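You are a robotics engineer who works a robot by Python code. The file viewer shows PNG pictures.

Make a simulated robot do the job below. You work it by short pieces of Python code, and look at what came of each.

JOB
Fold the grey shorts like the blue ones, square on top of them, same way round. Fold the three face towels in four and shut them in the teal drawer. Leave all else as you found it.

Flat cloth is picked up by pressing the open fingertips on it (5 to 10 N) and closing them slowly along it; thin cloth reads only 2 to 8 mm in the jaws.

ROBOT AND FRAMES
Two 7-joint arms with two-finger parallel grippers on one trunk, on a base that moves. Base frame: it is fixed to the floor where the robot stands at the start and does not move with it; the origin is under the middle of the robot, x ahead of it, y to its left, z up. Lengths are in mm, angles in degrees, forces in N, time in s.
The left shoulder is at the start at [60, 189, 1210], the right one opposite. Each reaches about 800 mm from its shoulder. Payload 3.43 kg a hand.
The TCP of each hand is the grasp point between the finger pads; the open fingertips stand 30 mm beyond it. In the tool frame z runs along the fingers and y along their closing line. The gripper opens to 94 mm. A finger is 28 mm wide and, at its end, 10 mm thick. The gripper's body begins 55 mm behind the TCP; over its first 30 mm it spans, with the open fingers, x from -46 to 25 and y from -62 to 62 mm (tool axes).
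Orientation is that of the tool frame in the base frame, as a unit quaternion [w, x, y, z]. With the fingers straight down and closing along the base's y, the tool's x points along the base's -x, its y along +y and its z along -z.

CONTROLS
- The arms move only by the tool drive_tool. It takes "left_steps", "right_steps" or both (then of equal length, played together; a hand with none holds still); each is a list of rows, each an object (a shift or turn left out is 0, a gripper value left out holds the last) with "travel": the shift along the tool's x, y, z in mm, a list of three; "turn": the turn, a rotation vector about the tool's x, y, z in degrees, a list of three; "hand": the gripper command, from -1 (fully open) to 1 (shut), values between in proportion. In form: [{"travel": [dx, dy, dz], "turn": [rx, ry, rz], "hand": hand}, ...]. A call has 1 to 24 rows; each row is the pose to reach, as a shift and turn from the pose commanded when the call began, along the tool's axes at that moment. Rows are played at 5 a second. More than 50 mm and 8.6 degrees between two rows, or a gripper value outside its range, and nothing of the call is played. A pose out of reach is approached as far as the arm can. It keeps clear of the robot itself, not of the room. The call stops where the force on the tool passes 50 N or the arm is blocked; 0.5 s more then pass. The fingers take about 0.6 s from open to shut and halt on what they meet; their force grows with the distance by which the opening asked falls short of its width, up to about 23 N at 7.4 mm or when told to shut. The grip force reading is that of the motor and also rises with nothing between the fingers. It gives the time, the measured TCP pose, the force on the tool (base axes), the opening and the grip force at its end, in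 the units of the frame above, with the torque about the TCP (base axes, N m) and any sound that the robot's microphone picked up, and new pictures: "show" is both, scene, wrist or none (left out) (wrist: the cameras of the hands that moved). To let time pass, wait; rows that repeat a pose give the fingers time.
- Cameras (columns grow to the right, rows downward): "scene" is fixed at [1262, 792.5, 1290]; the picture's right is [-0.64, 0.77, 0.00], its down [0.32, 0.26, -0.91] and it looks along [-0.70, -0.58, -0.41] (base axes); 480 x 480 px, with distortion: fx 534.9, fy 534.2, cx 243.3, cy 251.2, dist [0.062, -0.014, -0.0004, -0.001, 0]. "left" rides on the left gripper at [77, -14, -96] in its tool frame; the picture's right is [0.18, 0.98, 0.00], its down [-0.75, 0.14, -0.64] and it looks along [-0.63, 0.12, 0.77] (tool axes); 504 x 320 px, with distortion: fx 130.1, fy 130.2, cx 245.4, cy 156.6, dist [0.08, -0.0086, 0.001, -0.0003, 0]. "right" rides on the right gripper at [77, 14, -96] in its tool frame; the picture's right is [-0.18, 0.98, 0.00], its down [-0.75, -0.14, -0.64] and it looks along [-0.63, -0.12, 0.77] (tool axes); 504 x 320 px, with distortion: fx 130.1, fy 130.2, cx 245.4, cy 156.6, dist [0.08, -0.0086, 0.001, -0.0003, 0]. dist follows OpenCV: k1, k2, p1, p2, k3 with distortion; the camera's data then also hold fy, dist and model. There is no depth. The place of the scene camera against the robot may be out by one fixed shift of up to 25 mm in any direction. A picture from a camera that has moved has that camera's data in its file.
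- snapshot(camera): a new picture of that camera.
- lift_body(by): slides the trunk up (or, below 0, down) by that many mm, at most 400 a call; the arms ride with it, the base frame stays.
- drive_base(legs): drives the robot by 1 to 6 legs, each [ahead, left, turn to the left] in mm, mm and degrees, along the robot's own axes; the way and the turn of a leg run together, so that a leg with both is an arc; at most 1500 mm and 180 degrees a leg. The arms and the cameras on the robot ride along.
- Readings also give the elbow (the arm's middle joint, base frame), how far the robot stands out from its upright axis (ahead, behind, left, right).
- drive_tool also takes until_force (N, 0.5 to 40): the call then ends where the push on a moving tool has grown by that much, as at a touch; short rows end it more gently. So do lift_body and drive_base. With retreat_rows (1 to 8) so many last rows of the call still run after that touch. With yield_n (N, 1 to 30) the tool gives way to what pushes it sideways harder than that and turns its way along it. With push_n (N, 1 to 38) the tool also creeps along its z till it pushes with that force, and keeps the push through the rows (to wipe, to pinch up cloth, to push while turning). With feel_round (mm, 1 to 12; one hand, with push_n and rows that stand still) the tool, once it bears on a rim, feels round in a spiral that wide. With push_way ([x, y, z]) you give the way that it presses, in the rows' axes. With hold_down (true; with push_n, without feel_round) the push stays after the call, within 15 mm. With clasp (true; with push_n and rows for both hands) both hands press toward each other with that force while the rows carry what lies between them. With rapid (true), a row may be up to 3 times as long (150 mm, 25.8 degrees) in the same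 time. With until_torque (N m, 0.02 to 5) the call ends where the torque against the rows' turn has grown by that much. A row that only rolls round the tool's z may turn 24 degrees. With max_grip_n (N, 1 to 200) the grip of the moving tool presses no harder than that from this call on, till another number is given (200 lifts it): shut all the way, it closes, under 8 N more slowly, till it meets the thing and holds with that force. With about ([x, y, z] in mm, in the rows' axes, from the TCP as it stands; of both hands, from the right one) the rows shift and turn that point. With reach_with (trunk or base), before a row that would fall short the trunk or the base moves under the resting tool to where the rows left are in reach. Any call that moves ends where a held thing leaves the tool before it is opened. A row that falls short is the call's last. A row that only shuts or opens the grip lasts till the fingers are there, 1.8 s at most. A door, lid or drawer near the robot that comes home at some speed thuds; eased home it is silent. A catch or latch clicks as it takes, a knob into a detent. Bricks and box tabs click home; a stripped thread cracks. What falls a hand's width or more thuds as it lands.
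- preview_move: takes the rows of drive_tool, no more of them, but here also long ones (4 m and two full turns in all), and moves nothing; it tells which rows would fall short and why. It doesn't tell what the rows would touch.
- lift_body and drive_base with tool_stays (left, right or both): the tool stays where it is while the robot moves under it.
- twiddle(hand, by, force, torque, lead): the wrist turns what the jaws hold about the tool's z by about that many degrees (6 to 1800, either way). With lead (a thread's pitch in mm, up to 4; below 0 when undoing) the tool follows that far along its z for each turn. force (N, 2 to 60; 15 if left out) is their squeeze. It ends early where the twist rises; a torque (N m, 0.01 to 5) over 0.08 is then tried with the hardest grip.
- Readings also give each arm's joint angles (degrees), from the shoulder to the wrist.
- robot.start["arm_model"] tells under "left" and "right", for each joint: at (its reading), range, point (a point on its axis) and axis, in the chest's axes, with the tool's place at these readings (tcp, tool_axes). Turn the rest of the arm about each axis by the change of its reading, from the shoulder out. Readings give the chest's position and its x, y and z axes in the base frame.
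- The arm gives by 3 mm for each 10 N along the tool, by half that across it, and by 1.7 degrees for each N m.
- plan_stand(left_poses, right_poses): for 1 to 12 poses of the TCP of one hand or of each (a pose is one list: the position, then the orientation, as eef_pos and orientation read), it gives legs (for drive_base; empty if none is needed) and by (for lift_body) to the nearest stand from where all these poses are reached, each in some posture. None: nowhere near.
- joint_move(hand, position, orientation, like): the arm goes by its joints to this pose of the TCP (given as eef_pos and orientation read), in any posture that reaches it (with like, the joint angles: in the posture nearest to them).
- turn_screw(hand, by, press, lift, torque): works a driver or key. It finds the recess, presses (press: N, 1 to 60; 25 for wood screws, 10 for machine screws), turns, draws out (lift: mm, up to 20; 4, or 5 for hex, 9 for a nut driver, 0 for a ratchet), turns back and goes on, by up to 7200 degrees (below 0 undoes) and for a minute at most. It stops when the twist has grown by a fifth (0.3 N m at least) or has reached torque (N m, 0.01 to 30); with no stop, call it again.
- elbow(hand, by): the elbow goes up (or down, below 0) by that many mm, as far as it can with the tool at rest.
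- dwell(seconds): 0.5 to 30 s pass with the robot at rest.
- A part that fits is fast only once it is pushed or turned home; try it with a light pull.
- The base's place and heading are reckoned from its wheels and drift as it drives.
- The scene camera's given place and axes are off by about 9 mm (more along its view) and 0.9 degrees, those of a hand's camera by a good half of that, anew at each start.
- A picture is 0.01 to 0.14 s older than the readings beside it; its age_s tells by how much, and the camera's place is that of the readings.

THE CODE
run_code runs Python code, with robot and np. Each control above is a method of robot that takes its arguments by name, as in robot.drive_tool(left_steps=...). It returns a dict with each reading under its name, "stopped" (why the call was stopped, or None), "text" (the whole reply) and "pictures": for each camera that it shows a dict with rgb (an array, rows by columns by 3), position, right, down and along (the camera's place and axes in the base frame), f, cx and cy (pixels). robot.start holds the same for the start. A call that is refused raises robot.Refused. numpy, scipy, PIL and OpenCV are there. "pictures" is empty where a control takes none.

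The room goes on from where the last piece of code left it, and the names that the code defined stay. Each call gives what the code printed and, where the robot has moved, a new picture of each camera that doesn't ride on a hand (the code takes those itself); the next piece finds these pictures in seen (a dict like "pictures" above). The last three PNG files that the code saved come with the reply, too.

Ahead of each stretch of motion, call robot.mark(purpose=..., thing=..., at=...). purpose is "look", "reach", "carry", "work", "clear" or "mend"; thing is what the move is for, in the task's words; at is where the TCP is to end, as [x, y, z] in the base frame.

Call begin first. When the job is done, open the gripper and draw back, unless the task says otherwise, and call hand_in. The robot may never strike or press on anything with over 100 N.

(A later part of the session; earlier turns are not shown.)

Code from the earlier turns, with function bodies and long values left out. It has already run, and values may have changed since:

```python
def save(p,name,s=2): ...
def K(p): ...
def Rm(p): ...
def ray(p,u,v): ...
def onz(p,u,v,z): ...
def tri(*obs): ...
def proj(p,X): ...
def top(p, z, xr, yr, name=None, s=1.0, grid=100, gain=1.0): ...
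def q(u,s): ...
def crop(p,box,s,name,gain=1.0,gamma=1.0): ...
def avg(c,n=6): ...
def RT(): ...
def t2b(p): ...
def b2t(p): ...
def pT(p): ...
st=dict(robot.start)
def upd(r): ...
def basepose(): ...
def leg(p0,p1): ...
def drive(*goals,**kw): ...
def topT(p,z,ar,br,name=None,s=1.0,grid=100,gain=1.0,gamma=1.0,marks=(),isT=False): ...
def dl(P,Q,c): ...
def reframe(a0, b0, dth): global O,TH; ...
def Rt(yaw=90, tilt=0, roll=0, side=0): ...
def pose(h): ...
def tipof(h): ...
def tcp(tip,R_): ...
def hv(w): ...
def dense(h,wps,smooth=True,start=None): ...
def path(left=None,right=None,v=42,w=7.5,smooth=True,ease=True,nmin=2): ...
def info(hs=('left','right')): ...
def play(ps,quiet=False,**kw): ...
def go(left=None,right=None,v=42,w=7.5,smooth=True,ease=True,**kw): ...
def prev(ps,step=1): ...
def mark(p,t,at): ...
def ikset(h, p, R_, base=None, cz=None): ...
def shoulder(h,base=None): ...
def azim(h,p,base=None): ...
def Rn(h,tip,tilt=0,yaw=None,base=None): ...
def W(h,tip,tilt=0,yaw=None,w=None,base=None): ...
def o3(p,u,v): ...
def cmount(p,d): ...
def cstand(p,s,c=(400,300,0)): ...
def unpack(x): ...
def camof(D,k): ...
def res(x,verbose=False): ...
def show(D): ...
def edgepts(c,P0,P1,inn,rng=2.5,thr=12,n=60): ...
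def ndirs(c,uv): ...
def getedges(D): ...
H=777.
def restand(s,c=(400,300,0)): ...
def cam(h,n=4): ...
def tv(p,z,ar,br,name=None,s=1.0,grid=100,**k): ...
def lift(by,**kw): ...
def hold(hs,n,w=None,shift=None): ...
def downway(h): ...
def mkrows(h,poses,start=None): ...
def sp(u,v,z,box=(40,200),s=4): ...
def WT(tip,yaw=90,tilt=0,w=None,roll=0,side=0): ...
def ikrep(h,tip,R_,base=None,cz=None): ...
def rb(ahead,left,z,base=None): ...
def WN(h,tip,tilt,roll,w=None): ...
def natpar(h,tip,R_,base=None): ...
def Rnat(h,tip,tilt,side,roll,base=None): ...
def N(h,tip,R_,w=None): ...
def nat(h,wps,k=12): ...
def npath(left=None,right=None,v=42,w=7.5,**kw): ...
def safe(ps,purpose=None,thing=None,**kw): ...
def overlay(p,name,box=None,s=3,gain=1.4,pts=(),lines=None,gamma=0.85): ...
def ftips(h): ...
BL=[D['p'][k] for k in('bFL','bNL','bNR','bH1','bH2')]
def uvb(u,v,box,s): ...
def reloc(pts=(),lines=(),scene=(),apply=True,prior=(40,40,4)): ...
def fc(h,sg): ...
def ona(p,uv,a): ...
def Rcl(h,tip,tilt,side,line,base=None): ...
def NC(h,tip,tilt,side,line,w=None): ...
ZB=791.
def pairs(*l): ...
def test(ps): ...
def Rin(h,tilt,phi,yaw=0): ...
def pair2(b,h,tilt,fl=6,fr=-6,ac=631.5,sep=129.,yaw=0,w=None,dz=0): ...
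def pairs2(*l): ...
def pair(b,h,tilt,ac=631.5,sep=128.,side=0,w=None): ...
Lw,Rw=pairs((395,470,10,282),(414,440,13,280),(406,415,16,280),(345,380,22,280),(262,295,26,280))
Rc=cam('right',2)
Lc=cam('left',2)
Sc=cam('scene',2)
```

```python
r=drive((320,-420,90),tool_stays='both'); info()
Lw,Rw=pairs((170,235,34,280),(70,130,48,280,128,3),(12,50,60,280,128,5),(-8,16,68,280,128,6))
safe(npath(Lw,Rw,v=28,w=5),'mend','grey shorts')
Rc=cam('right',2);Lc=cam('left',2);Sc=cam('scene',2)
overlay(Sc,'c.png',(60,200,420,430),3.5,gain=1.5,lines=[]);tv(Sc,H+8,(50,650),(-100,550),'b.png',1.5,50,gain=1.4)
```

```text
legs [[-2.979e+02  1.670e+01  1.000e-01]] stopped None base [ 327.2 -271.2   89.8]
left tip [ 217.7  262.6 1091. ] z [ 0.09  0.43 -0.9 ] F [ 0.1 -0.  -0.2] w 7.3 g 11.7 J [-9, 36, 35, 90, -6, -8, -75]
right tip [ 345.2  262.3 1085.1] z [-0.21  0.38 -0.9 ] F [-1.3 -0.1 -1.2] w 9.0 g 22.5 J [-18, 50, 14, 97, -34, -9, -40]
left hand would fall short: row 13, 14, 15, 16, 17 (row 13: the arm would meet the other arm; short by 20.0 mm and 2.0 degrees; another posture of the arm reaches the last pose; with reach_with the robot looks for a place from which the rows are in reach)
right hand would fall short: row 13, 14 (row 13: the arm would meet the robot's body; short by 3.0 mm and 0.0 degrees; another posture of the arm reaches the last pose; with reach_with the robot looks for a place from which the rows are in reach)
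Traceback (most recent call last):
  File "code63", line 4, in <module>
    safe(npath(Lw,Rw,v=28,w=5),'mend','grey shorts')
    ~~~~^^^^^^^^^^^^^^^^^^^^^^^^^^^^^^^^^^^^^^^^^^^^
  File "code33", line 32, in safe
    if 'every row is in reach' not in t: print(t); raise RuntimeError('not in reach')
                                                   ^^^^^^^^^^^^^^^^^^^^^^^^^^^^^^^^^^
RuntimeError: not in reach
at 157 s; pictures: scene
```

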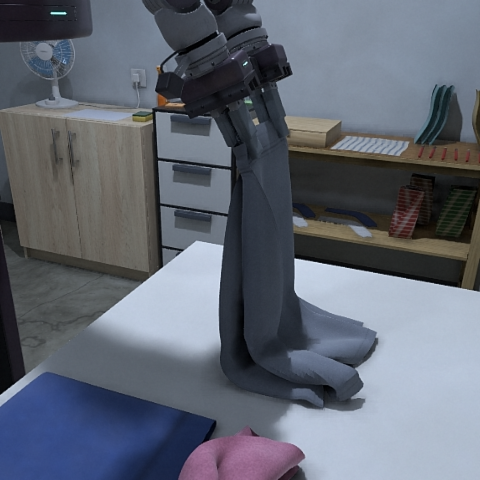

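```python
for u,v in((637,668),(678,697),(518,918)): print(onz(Sc,*uvb(u,v,(150,100),3),H+6).round(0))
Lw,Rw=pairs((205,235,36,281),(135,100,52,281,128,3))
safe(npath(Lw,Rw,v=28,w=5),'mend','grey shorts')
bp=basepose(); r=drive((bp[0],bp[1]-143,90)); info()
Lw,Rw=pairs((-8,14,66,281,128,6))
safe(npath(Lw,Rw,v=28,w=5),'mend','grey shorts')
Rc=cam('right',2);Lc=cam('left',2);Sc=cam('scene',2)
overlay(Sc,'c.png',(60,200,420,430),3.5,gain=1.5,lines=[]);tv(Sc,H+8,(50,650),(-100,550),'b.png',1.5,50,gain=1.4)
```

```text
[221. 433. 783.]
[243. 460. 783.]
[460. 423. 783.]
rows 10 t 159.8 stopped None ["left joints allow a turn about the tool's z of: [90.0, -250.0]", "right joints allow a turn about the tool's z of: [240.0, -100.0]"] chest z 1405.2
left tip [217.7 134.9 896. ] z [ 0.12  0.78 -0.61] F [ 1.3 -0.1 -0.1] w 7.3 g 10.9 J [-18, 76, 60, 66, 7, -75, -81]
right tip [344.6 134.4 891.5] z [-0.31  0.72 -0.62] F [-3.7 -0.5  0.2] w 8.9 g 21.6 J [-30, 82, 47, 72, 6, -72, -73]
legs [[-143.    -0.3    0.2]] stopped None base [ 321.9 -411.7   90.1]
left tip [215.3  -8.4 896.2] z [ 0.12  0.78 -0.61] F [ 1.1 -0.3  0. ] w 7.3 g 11.1 J [-18, 76, 60, 66, 7, -74, -81]
right tip [342.2  -8.2 891.1] z [-0.31  0.72 -0.62] F [-3.7 -0.1 -0.1] w 8.9 g 22.6 J [-30, 82, 47, 72, 5, -72, -73]
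left hand would fall short: row 5 (row 5: the arm would meet the robot's body; short by 8.0 mm and 1.0 degrees; the last pose is in reach with the trunk moved by -50.0 mm; with reach_with the robot looks for a place from which the rows are in reach)
right hand would fall short: row 4, 5 (row 4: the arm would meet the robot's body; short by 10.0 mm and 2.0 degrees; the last pose is in reach with the trunk moved by -50.0 mm; with reach_with the robot looks for a place from which the rows are in reach)
Traceback (most recent call last):
  File "code64", line 7, in <module>
    safe(npath(Lw,Rw,v=28,w=5),'mend','grey shorts')
    ~~~~^^^^^^^^^^^^^^^^^^^^^^^^^^^^^^^^^^^^^^^^^^^^
  File "code33", line 32, in safe
    if 'every row is in reach' not in t: print(t); raise RuntimeError('not in reach')
                                                   ^^^^^^^^^^^^^^^^^^^^^^^^^^^^^^^^^^
RuntimeError: not in reach
at 162 s; pictures: scene
```

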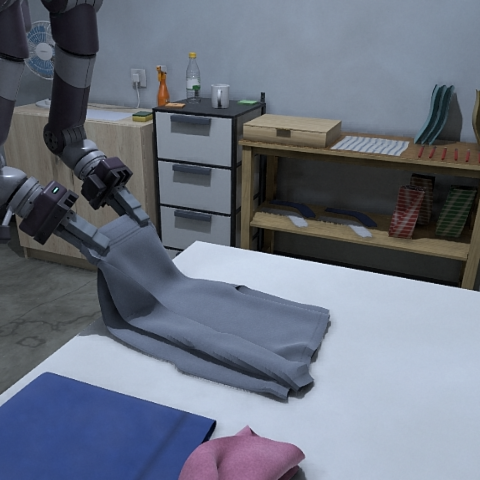

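```python
lift(-88); info()
Rc=cam('right',2);Lc=cam('left',2);Sc=cam('scene',4)
overlay(Sc,'c.png',(60,220,360,430),4.5,gain=1.6,lines=[]);tv(Sc,H+10,(100,600),(-100,550),'b.png',1.6,50,gain=1.5)
overlay(Rc,'a.png',(60,0,400,200),3.5,gain=1.5)
```

```text
lift -88 None chest z 1321.1
left tip [215.4  -8.6 809.1] z [ 0.12  0.78 -0.61] F [ 1.2 -0.3  0.7] w 7.3 g 11.9 J [-18, 78, 59, 66, 7, -75, -81]
right tip [342.2  -8.2 803.8] z [-0.31  0.72 -0.62] F [-3.4 -0.6  0.6] w 8.9 g 22.6 J [-30, 83, 46, 72, 6, -72, -73]
at 163 s; pictures: scene, c.png, b.png, a.png
```

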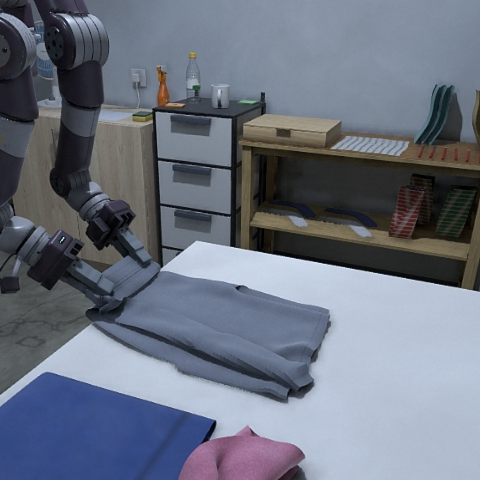

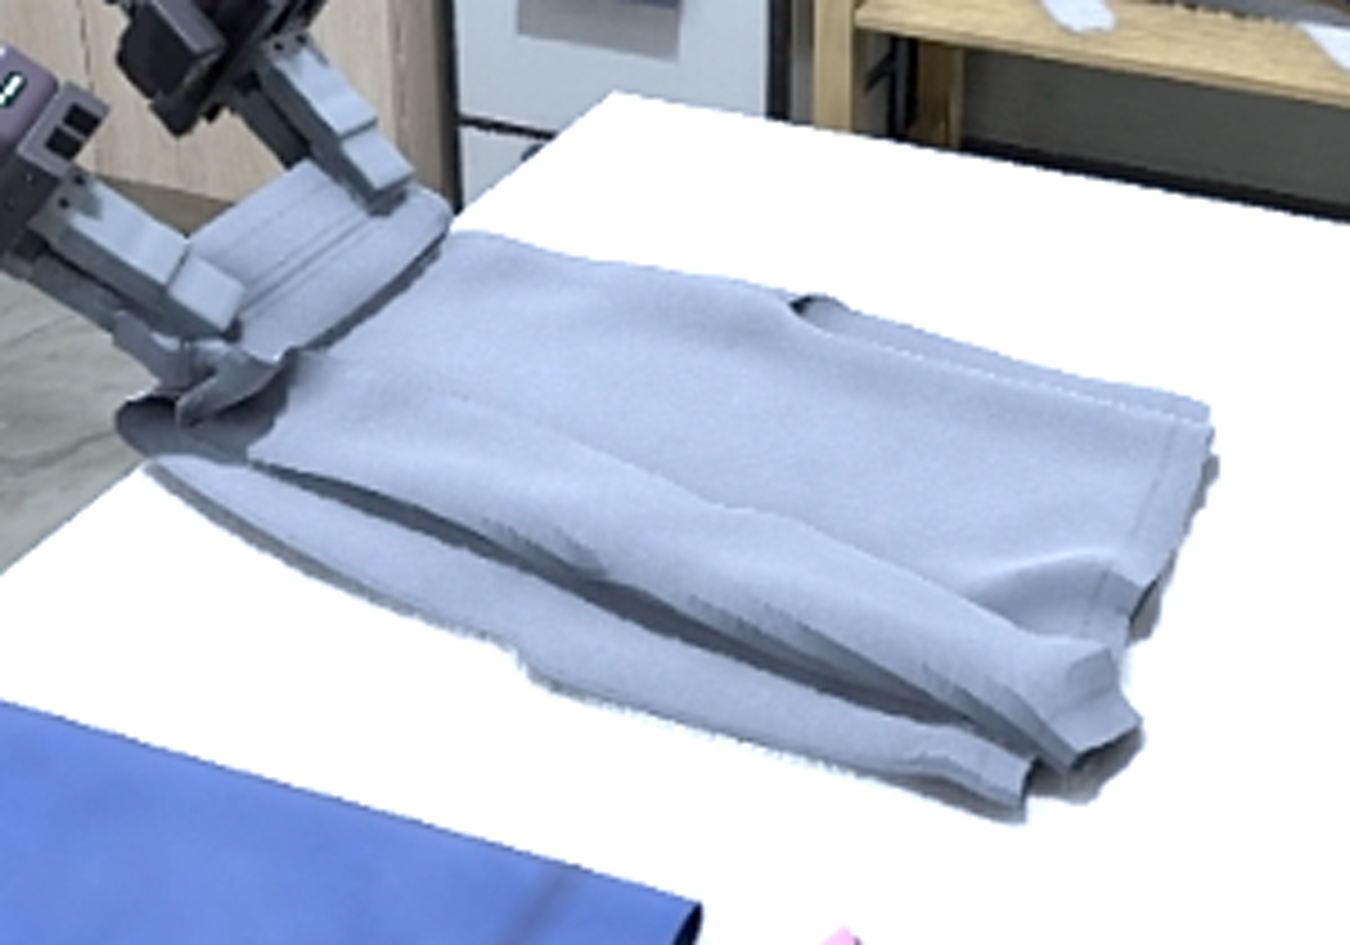

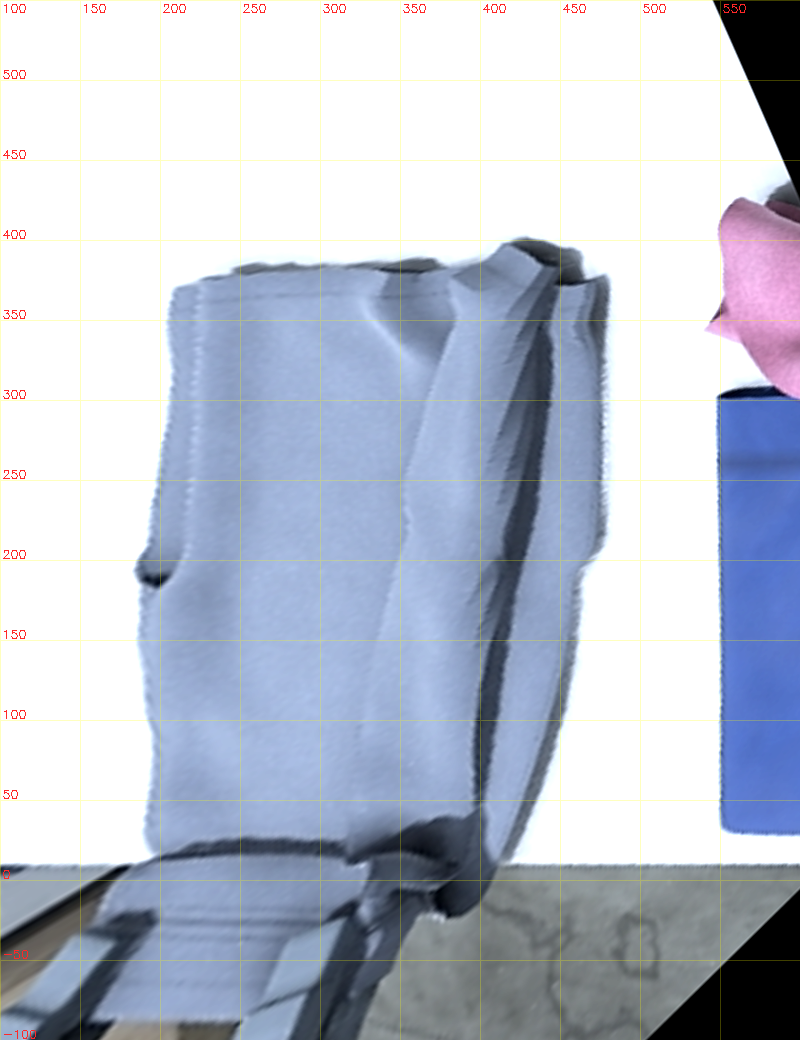

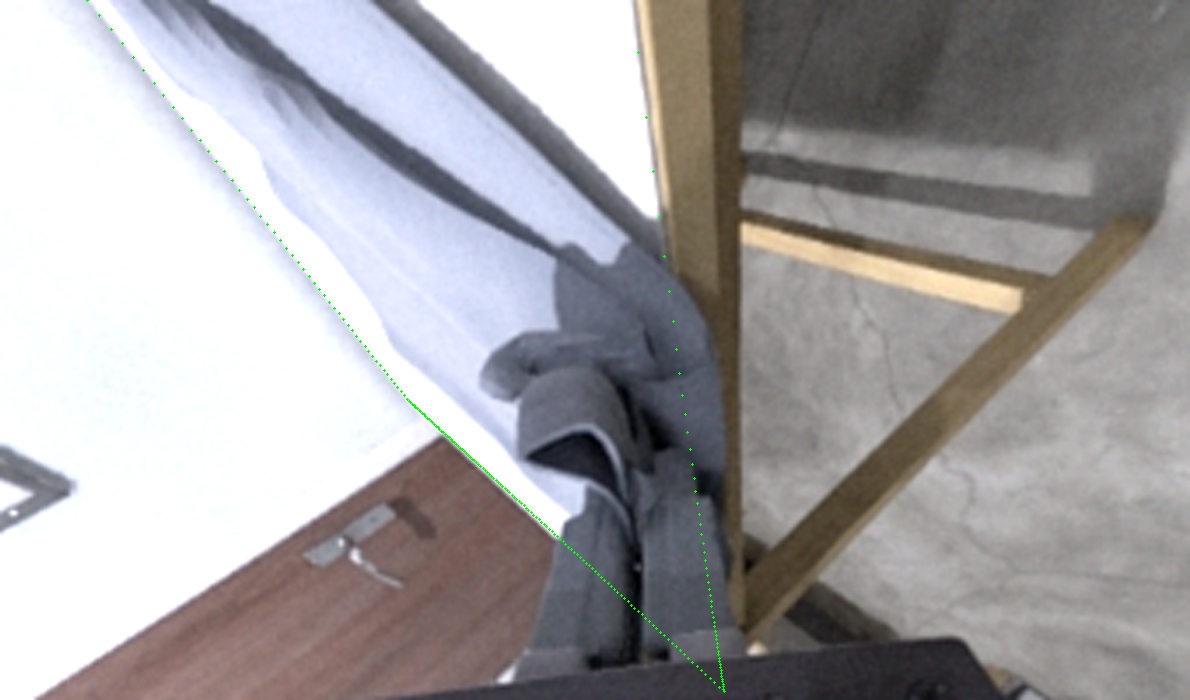

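```python
p,R_=pose('right'); t0=tipof('right'); tl,sd,rl=natpar('right',t0,R_)
ps={'right':[(p,R_,hv(36)),(p,R_,hv(36))]}
safe(ps,'clear','grey shorts',quiet=True)
Rw=[(t0-R_.apply([0,0,38])+[6,0,14],tl-4,sd,rl,40),((365,0,H+150),38,0,-55,60),((310,190,H+215),40,0,-5,80),((290,222,H+215),42,0,0,80)]
safe(npath(None,Rw),'reach','grey shorts')
r=lift(-170,tool_stays='left'); info()
Sc=cam('scene',2);overlay(Sc,'c.png',(60,220,360,430),4.5,gain=1.6,lines=[])
```

```text
rows 14 t 167.6 stopped None ["right joints allow a turn about the tool's z of: [170.0, -170.0]"] chest z 1321.1
right tip [289.8 221.8 993.2] z [-0.24  0.63 -0.74] F [-1.9 -0.9  0.6] w 79.3 g 0.1 J [-21, 60, 21, 71, 2, -14, -1]
lift -170 None chest z 1306.0
left tip [215.5  -8.5 809.3] z [ 0.12  0.78 -0.61] F [-0.2  0.2  0.5] w 7.3 g 11.4 J [-18, 74, 60, 70, 7, -76, -81]
right tip [290.2 222.  965.7] z [-0.24  0.63 -0.74] F [-1.6 -0.2  0.9] w 79.3 g 0.1 J [-21, 60, 24, 68, 2, -15, -1]
at 170 s; pictures: scene, c.png
```

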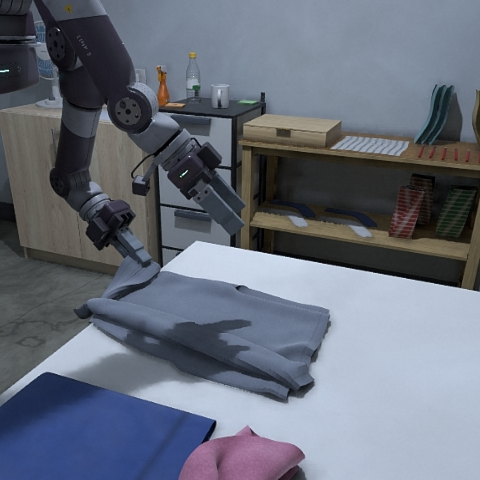

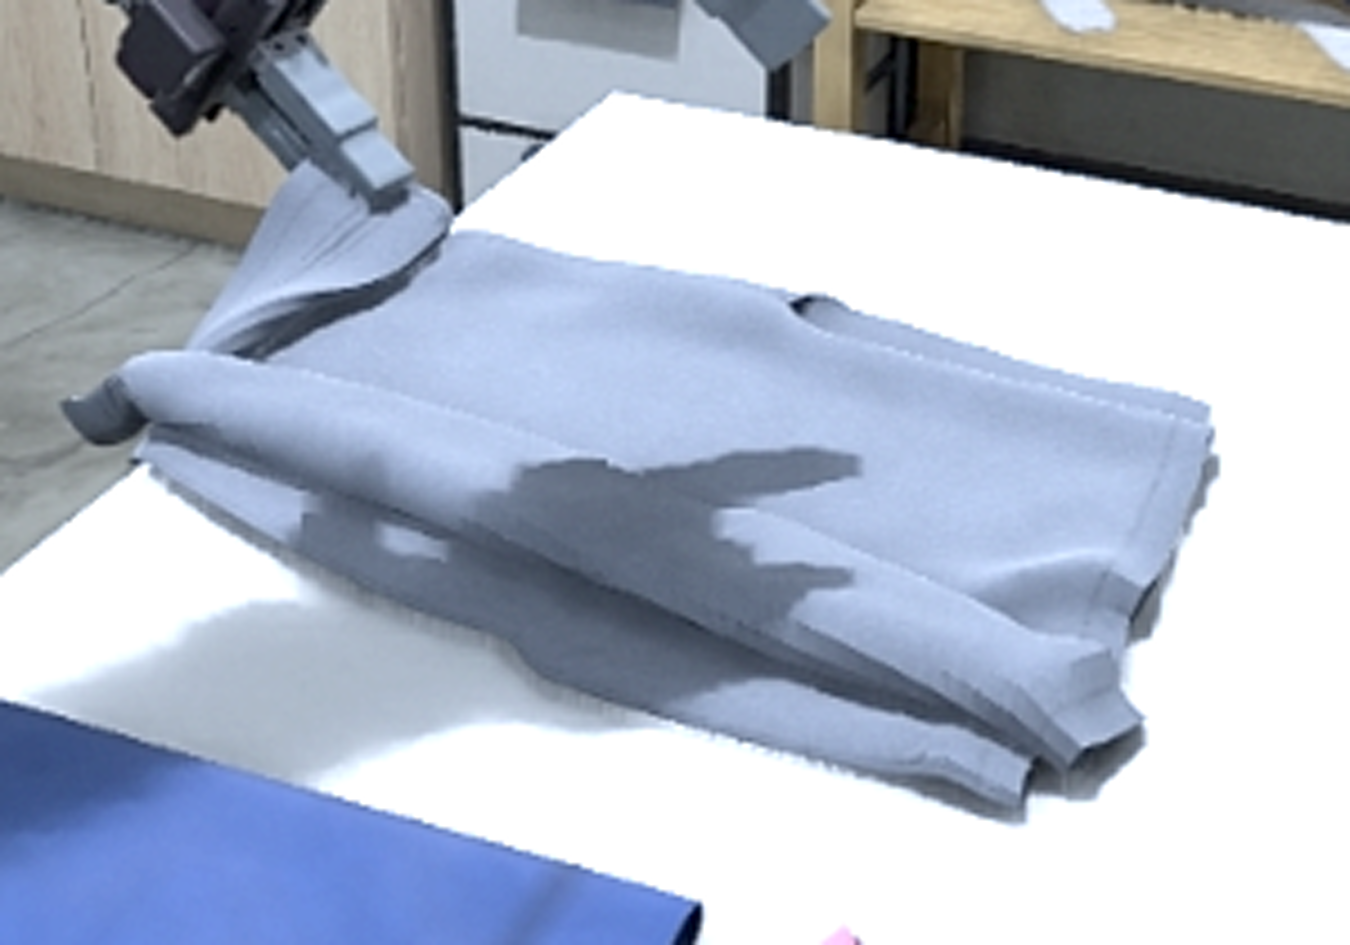

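```python
print(r['text'])
```

```text
time_s: 169.8
left_eef_pos: [657.4, 45.7, 827.7]
left_orientation: [-0.008, -0.099, 0.892, 0.44]
left_contact_force: [-0.2, 0.1, 0.5]
left_wrist_torque: [0.0, 0.06, -0.13]
left_gripper_width: 7.3
left_grip_force: 11.4
left_joint angles: [-18.0, 73.9, 59.7, 70.1, 7.3, -75.8, -81.0]
left_elbow: [680.9, -40.1, 1216.0]
right_eef_pos: [674.5, 295.3, 988.0]
right_orientation: [-0.161, 0.835, -0.416, -0.321]
right_contact_force: [-1.5, -0.6, 0.9]
right_wrist_torque: [0.02, -0.21, -0.13]
right_gripper_width: 79.3
right_grip_force: 0.1
right_joint angles: [-21.4, 60.5, 24.1, 67.8, 1.8, -14.7, -1.4]
right_elbow: [852.9, 60.1, 1365.0]
right hand out of reach, approached as far as the arm can: row 1
trunk travel left (down, up): [-878.0, 112.0]
robot x, y, heading: [868.1, -288.8, 106.1]
stands out: [660.0, 240.0, 270.0, 270.0]
chest position: [871.0, -285.5, 1306.0]
chest axes: [[-0.2808, 0.9597, -0.0019], [-0.9598, -0.2809, -0.0003], [-0.0008, 0.0018, 1.0]]
at 170 s; pictures: none, as the robot has not moved
```

```python
r=lift(-150,tool_stays='both'); info(); print([l for l in r['text'].split('\n') if 'reach' in l or 'leant' in l or 'short' in l])
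```

```text
lift -150 None chest z 1296.9
left tip [215.3  -8.5 810.6] z [ 0.12  0.78 -0.61] F [-0.3  0.1  0.5] w 7.3 g 11.6 J [-18, 72, 59, 74, 7, -77, -81]
right tip [290.1 222.3 966.1] z [-0.24  0.63 -0.74] F [-2.  -0.2  0.5] w 79.3 g 0.0 J [-21, 58, 27, 67, 2, -14, -2]
['right hand out of reach, approached as far as the arm can: row 1']
at 172 s; pictures: scene
```

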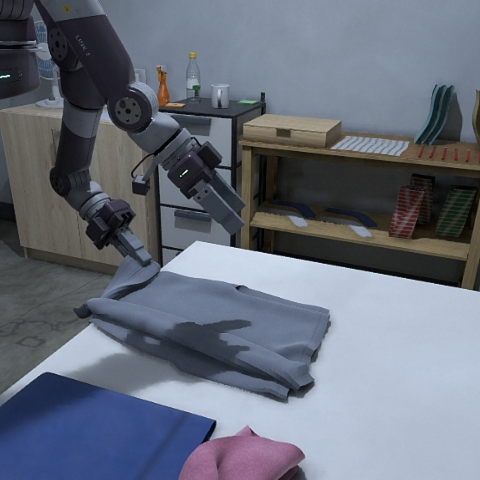

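```python
for tl in(40,46,52):
  for tip in((285,200,H+16),(285,260,H+16),(300,150,H+20),(390,230,H+20),(460,300,H+20),(490,330,H+20)):
    print(tl,tip,ikrep('right',tip,Rnat('right',tip,tl,0,0)))
print(test(npath(None,[((285,200,H+60),46,0,0,80),((285,200,H+18),46,0,0,80),((285,258,H+18),46,0,0,80)])))
print(st['chest position'],b2t(st['left_elbow']),b2t(st['right_elbow']))
```

```text
40 (285, 200, 793.0) j1 -22 j2 90..112 j5 0..0 j6 -17..-11 j7 0..0
40 (285, 260, 793.0) out of reach
40 (300, 150, 797.0) j1 -23 j2 75..106 j5 0..0 j6 -31..-18 j7 0..0
40 (390, 230, 797.0) j1 -12 j2 87..111 j5 0..0 j6 -18..-9 j7 0..0
40 (460, 300, 797.0) out of reach
40 (490, 330, 797.0) out of reach
46 (285, 200, 793.0) j1 -22 j2 90..114 j5 0..0 j6 -27..-19 j7 0..0
46 (285, 260, 793.0) j1 -20 j2 117..129 j5 0..0 j6 -5..-2 j7 -0..0
46 (300, 150, 797.0) j1 -23 j2 76..110 j5 0..0 j6 -40..-26 j7 0..0
46 (390, 230, 797.0) j1 -12 j2 88..112 j5 0..0 j6 -28..-20 j7 0..0
46 (460, 300, 797.0) j1 -4 j2 116..128 j5 0..0 j6 -5..-3 j7 -0..0
46 (490, 330, 797.0) out of reach
52 (285, 200, 793.0) j1 -22 j2 93..117 j5 0..0 j6 -36..-29 j7 0..0
52 (285, 260, 793.0) j1 -20 j2 117..129 j5 0..0 j6 -15..-13 j7 0..0
52 (300, 150, 797.0) j1 -23 j2 80..112 j5 0..0 j6 -49..-33 j7 0..0
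52 (390, 230, 797.0) j1 -12 j2 90..116 j5 0..0 j6 -37..-26 j7 0..0
52 (460, 300, 797.0) j1 -4 j2 114..128 j5 0..0 j6 -15..-13 j7 0..0
52 (490, 330, 797.0) out of reach
every row is in reach
[871.0, -285.4, 1296.9] [ 212.21276815 -115.87696843 1216.1       ] [ 406.08203352  -75.99704937 1363.        ]
at 172 s; pictures: scene
```

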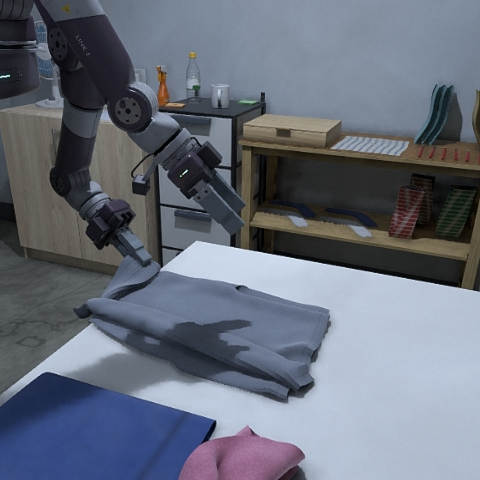

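```python
safe(npath(None,[((281,198,H+80),45,0,0,70),((280,198,H+22),45,0,0,70)]),'mend','grey shorts',quiet=True)
t0=tipof('right'); ps={'right':[]}
for d in(0,0,0,0,4,12,23,35,45,52,55):
    tip=t0+[0,d,0]; R_=Rnat('right',tip,45,0,0); ps['right'].append((tcp(tip,R_),R_,None))
play(ps,push_n=5,push_way=downway('right')); info(['left'])
Sc=cam('scene',2);overlay(Sc,'c.png',(60,220,360,430),4.5,gain=1.6,lines=[]);tv(Sc,H+10,(100,600),(-100,550),'b.png',1.6,50,gain=1.5)
```

```text
rows 11 t 176.9 stopped None ["right joints allow a turn about the tool's z of: [40.0, -60.0]"] chest z 1296.7
right tip [279.6 253.1 791.6] z [-0.26  0.66 -0.71] F [-2.1 -3.9  4.9] w 70.1 g 0.1 J [-21, 112, 3, 24, 0, -4, 0]
left tip [215.2  -8.7 810.7] z [ 0.12  0.78 -0.61] F [-0.4  0.3  0.2] w 7.3 g 11.7 J [-18, 72, 59, 74, 7, -77, -81]
at 177 s; pictures: scene, c.png, b.png
```

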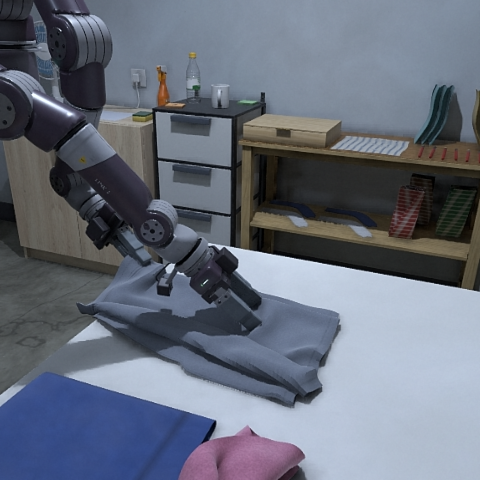

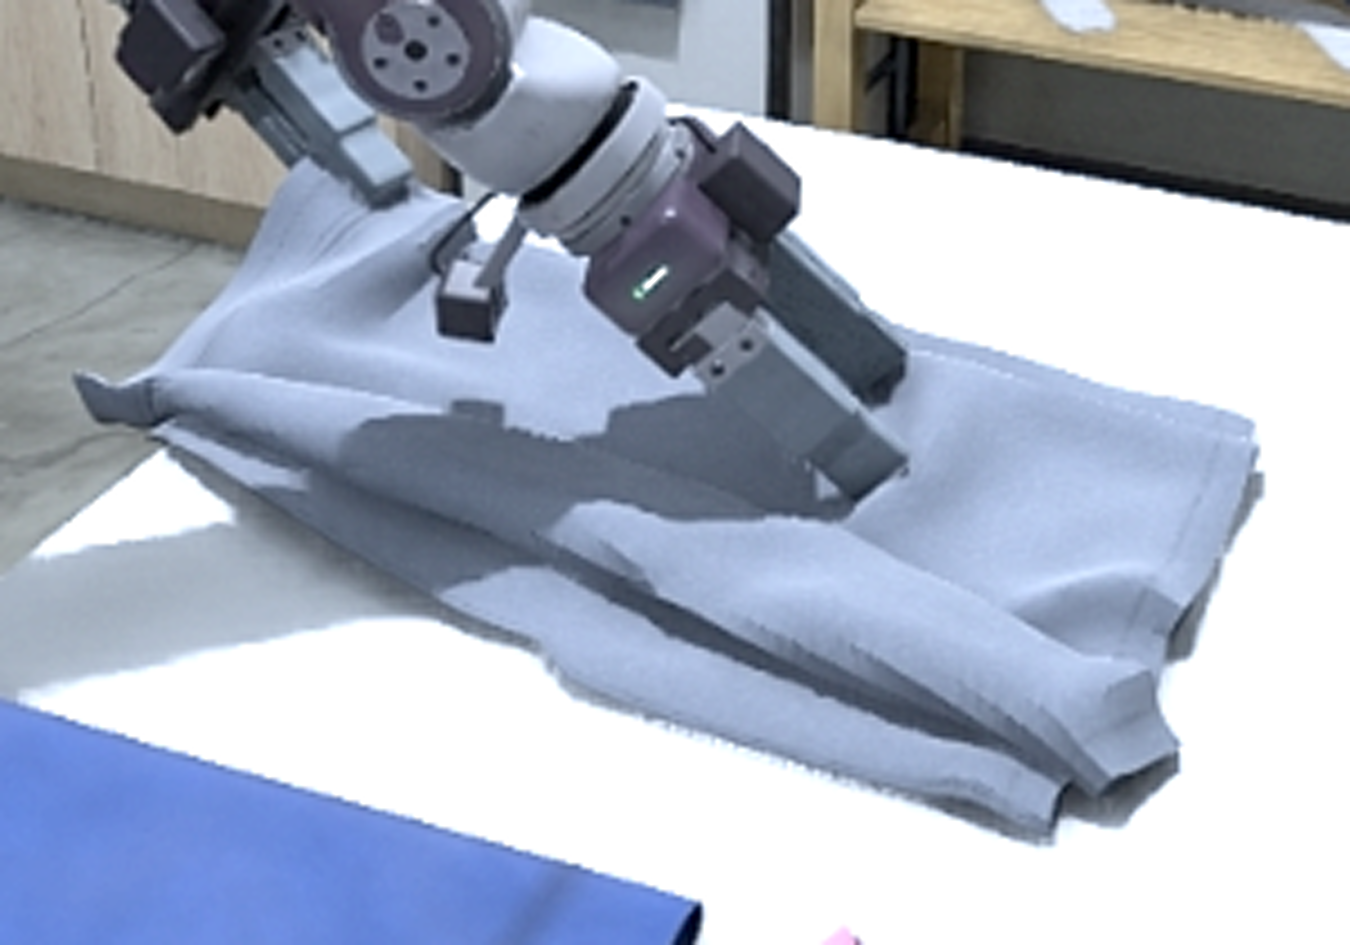

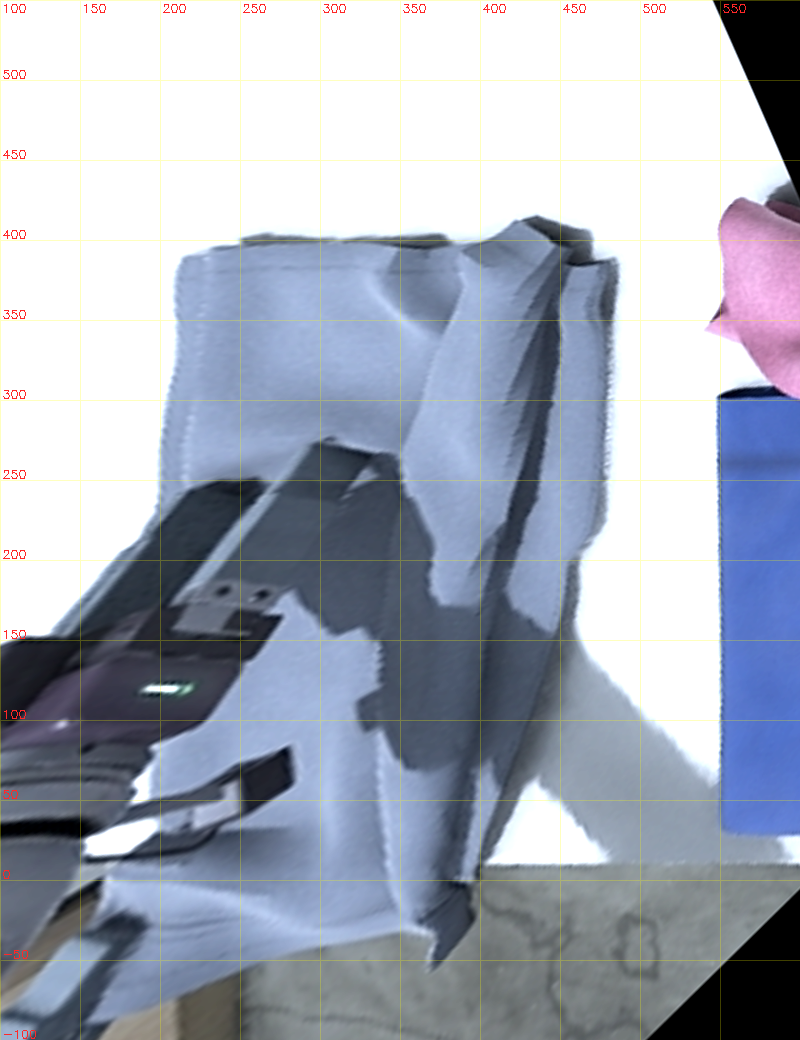

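```python
Rw=[((284,250,H+21),45,0,0,70),((350,255,H+21),45,0,0,70),((425,262,H+25),45,0,0,70)]
safe(npath(None,Rw,v=18),'mend','grey shorts')
Sc=cam('scene',2);overlay(Sc,'c.png',(60,220,360,430),4.5,gain=1.6,lines=[])
```

```text
rows 9 t 179.2 stopped None ["right joints allow a turn about the tool's z of: [170.0, -170.0]"] chest z 1297.0
right tip [425.7 262.1 801.3] z [-0.09  0.7  -0.7 ] F [-2.5 -0.3  1. ] w 70.3 g 0.1 J [-8, 95, 19, 37, 2, -16, -1]
at 179 s; pictures: scene, c.png
```

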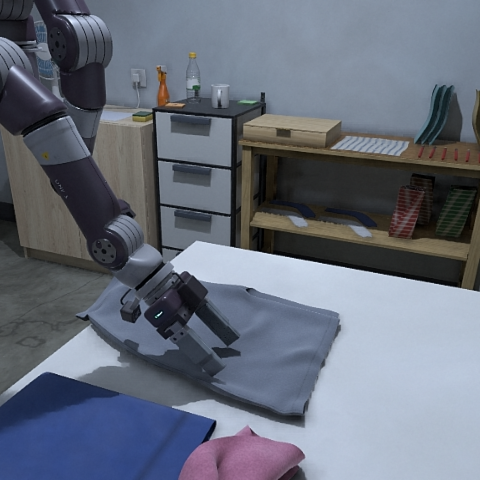

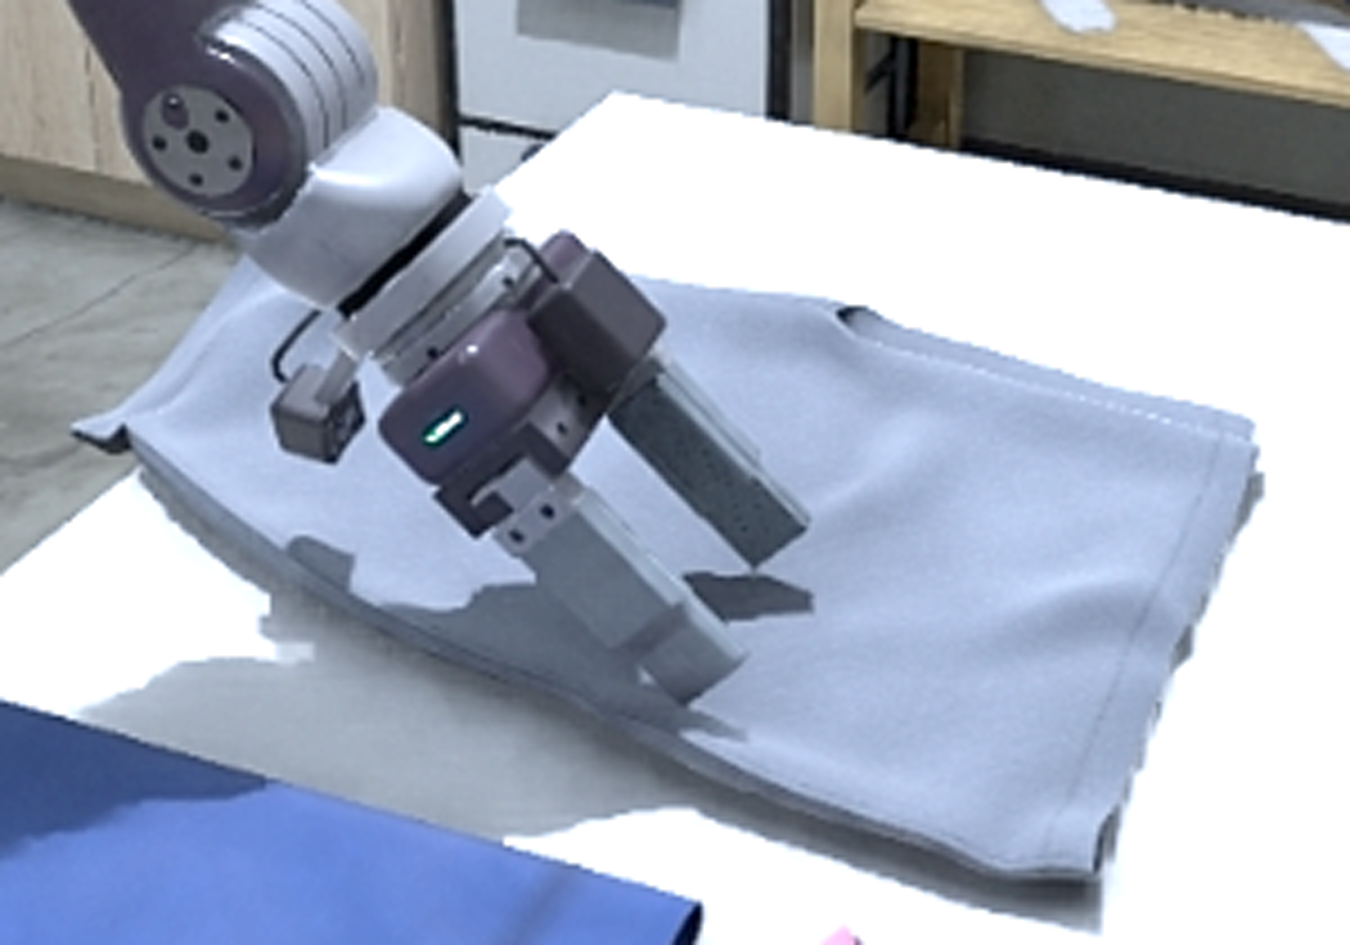

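```python
Rw=[((428,235,H+70),46,0,-4,72),((410,110,H+150),52,0,-45,85),((385,20,H+140),58,0,-80,94)]
safe(npath(None,Rw),'reach','grey shorts')
bp=basepose(); r=drive((bp[0]-25,bp[1]-150,90),tool_stays='left'); info(); print([l for l in r['text'].split('\n') if 'reach' in l or 'leant' in l or 'short' in l])
Rc=cam('right',3);Sc=cam('scene',2);overlay(Sc,'c.png',(60,220,360,430),4.5,gain=1.6,lines=[]);overlay(Rc,'a.png',(100,0,440,200),3.5,gain=1.5)
```

```text
rows 14 t 183.0 stopped None ["right joints allow a turn about the tool's z of: [250.0, -90.0]"] chest z 1296.8
right tip [385.5  19.6 917.5] z [-0.28  0.8  -0.53] F [-2.  -0.7  0.3] w 94.0 g 0.1 J [-19, 48, 64, 87, 1, -78, -80]
legs [[-1.50e+02  2.51e+01 -1.00e-01]] stopped None base [ 305.6 -557.8   90.2]
left tip [214.2  -6.7 809.8] z [ 0.12  0.78 -0.61] F [0.2 0.2 0.2] w 7.3 g 10.6 J [-14, 77, 42, 60, 5, -51, -85]
right tip [ 360.5 -127.1  917.8] z [-0.28  0.8  -0.53] F [-2.  -1.   0.4] w 94.0 g 0.1 J [-19, 48, 64, 87, 1, -78, -80]
[]
at 186 s; pictures: scene, c.png, a.png
```

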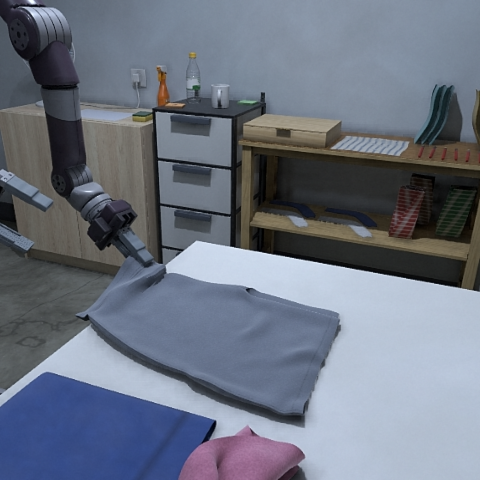

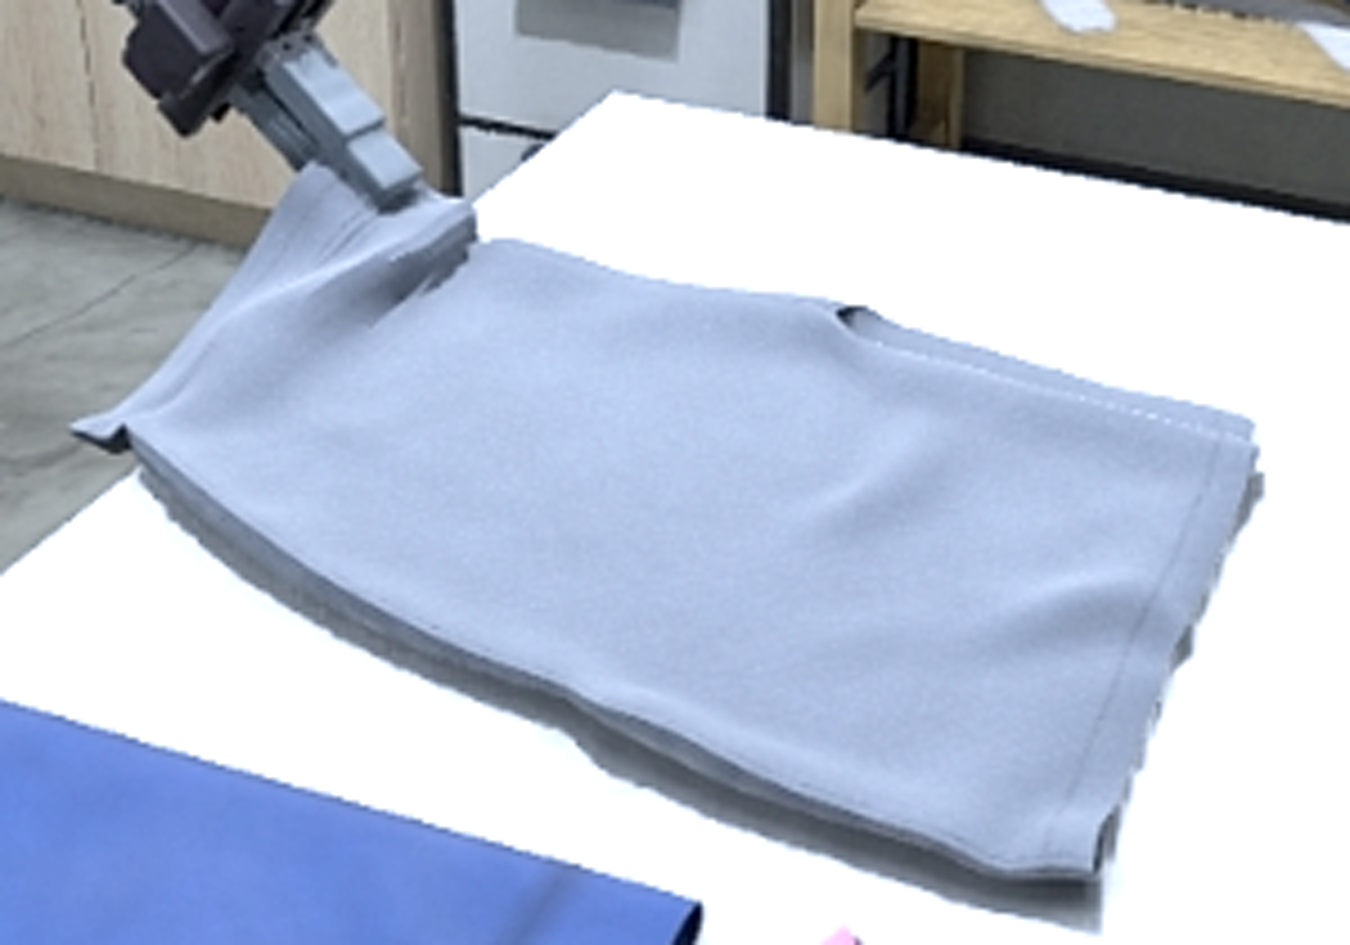

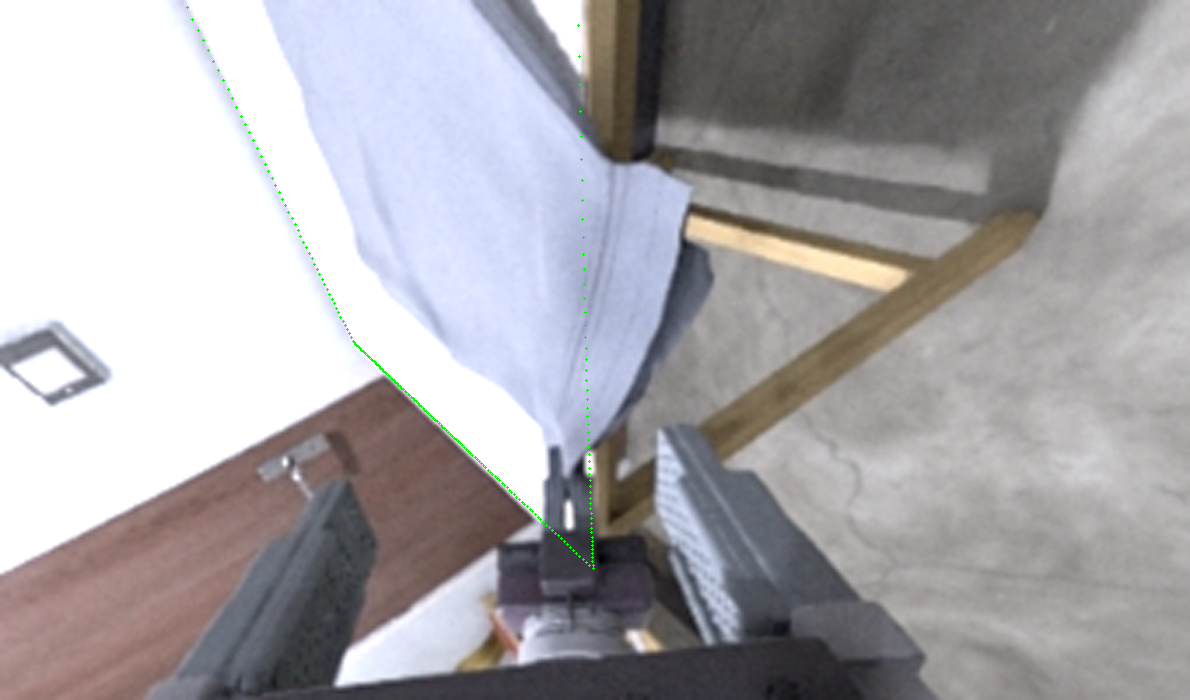

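```python
Rpre=Rt(98,88,-90)
Lw=[N('left',(214,-32,H+16),Rt(84,80,90))]
Rw=[N('right',(358,-110,H-8),Rpre,94)]
safe(npath(Lw,Rw,v=30),'reach','grey shorts')
Rc2=cam('right',3);Sc=cam('scene',2);overlay(Sc,'c.png',(60,220,360,430),4.5,gain=1.6,lines=[]);overlay(Rc2,'a.png',(150,20,350,190),5,gain=1.9)
print('upper',tri((Rc,*uvb(692,187,(100,0),3.5)),(Sc,*uvb(70,430,(60,220),4.5))))
```

```text
right hand would fall short: row 6, 7 (row 6: the arm would meet the robot's body; short by 13.0 mm and 3.0 degrees; the last pose is in reach with the trunk moved by -50.0 mm; with reach_with the robot looks for a place from which the rows are in reach)
Traceback (most recent call last):
  File "code73", line 5, in <module>
    safe(npath(Lw,Rw,v=30),'reach','grey shorts')
    ~~~~^^^^^^^^^^^^^^^^^^^^^^^^^^^^^^^^^^^^^^^^^
  File "code33", line 32, in safe
    if 'every row is in reach' not in t: print(t); raise RuntimeError('not in reach')
                                                   ^^^^^^^^^^^^^^^^^^^^^^^^^^^^^^^^^^
RuntimeError: not in reach
at 186 s; pictures: scene
```

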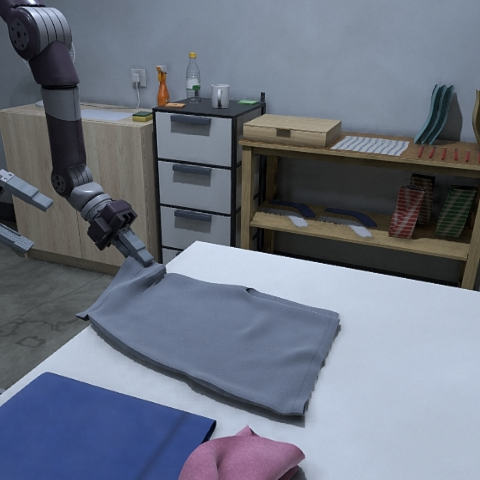

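```python
r=lift(-90,tool_stays='left'); print([l for l in r['text'].split('\n') if 'reach' in l or 'leant' in l or 'short' in l])
Lw=[N('left',(214,-32,H+16),Rt(84,80,90))]
Rw=[N('right',(358,-105,H-8),Rpre,94)]
safe(npath(Lw,Rw,v=30),'reach','grey shorts')
Rc2=cam('right',3);Sc=cam('scene',2);overlay(Sc,'c.png',(60,220,360,430),4.5,gain=1.6,lines=[]);overlay(Rc2,'a.png',(150,20,350,190),5,gain=1.9)
```

```text
lift -90 None chest z 1282.6
['right hand out of reach, approached as far as the arm can: row 1']
right hand would fall short: row 5, 6 (row 5: the arm would meet the robot's body; short by 4.0 mm and 1.0 degrees; the last pose is in reach with the trunk moved by -50.0 mm; with reach_with the robot looks for a place from which the rows are in reach)
Traceback (most recent call last):
  File "code74", line 5, in <module>
    safe(npath(Lw,Rw,v=30),'reach','grey shorts')
    ~~~~^^^^^^^^^^^^^^^^^^^^^^^^^^^^^^^^^^^^^^^^^
  File "code33", line 32, in safe
    if 'every row is in reach' not in t: print(t); raise RuntimeError('not in reach')
                                                   ^^^^^^^^^^^^^^^^^^^^^^^^^^^^^^^^^^
RuntimeError: not in reach
at 189 s; pictures: scene
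```

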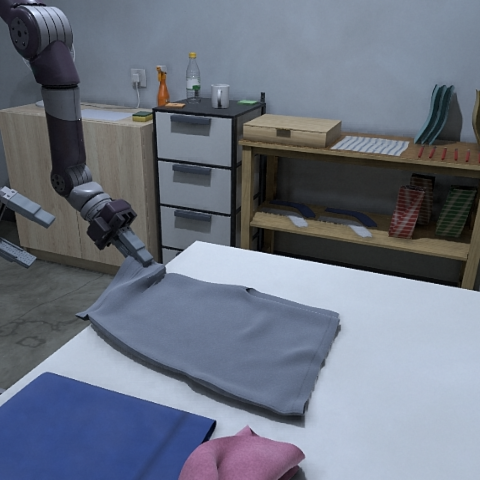

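```python
Rc1=cam('right',3)
print('upper',tri((Rc,*uvb(692,187,(100,0),3.5)),(Sc,*uvb(70,430,(60,220),4.5))))
o,d=ray(Rc,*uvb(713,270,(100,0),3.5))
for z in(730,745,760): print('lower at z',z,(o+d*(z-o[2])/d[2]).round(0))
for b_,tl in((-95,86),(-88,84),(-80,86)):
    print(b_,test(npath([N('left',(214,-32,H+16),Rt(84,80,90))],[N('right',(358,b_,H-8),Rt(98,tl,-90),94)],v=30)))
```

```text
upper (array([374.4, -57.1, 763.4]), [0.4, 0.4])
lower at z 730 [325. -51. 730.]
lower at z 745 [334. -62. 745.]
lower at z 760 [344. -73. 760.]
-95 right hand would fall short: row 6 (row 6: the arm would meet the robot's body; short by 11.0 mm and 2.0 degrees; the last pose is in reach with the trunk moved by -50.0 mm; with reach_with the robot looks for a place from which t
-88 right hand would fall short: row 6 (row 6: the arm would meet the robot's body; short by 5.0 mm and 1.0 degrees; the last pose is in reach with the trunk moved by -50.0 mm; with reach_with the robot looks for a place from which th
-80 right hand would fall short: row 6 (row 6: the arm would meet the robot's body; short by 8.0 mm and 2.0 degrees; the last pose is in reach with the trunk moved by -50.0 mm; with reach_with the robot looks for a place from which th
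at 189 s; pictures: scene
```

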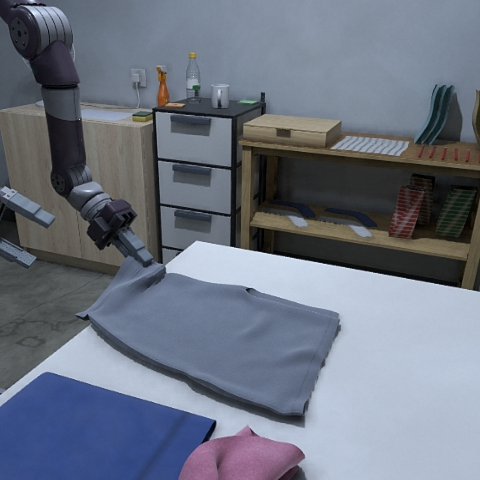

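```python
Lw=[N('left',(214,-22,H+16+80),Rt(84,80,90))]
Rw=[N('right',(345,-112,H-12+80),Rpre,94)]
safe(npath(Lw,Rw,v=30),'reach','grey shorts',quiet=True)
lift(-80); info()
Rc2=cam('right',3);Sc=cam('scene',2);overlay(Sc,'c.png',(60,220,360,430),4.5,gain=1.6,lines=[]);overlay(Rc2,'a.png',(150,20,350,190),5,gain=1.9)
```

```text
lift -80 None chest z 1206.6
left tip [213.6 -22.2 793.5] z [ 0.1   0.98 -0.17] F [-0.5  0.   0.3] w 7.2 g 11.4 J [-18, 80, 48, 59, 11, -87, -89]
right tip [ 345.3 -112.2  765.2] z [-0.14  0.99 -0.04] F [-2.1 -2.   0.9] w 94.0 g 0.0 J [-36, 93, 54, 46, 28, -99, -84]
at 192 s; pictures: scene, c.png, a.png
```

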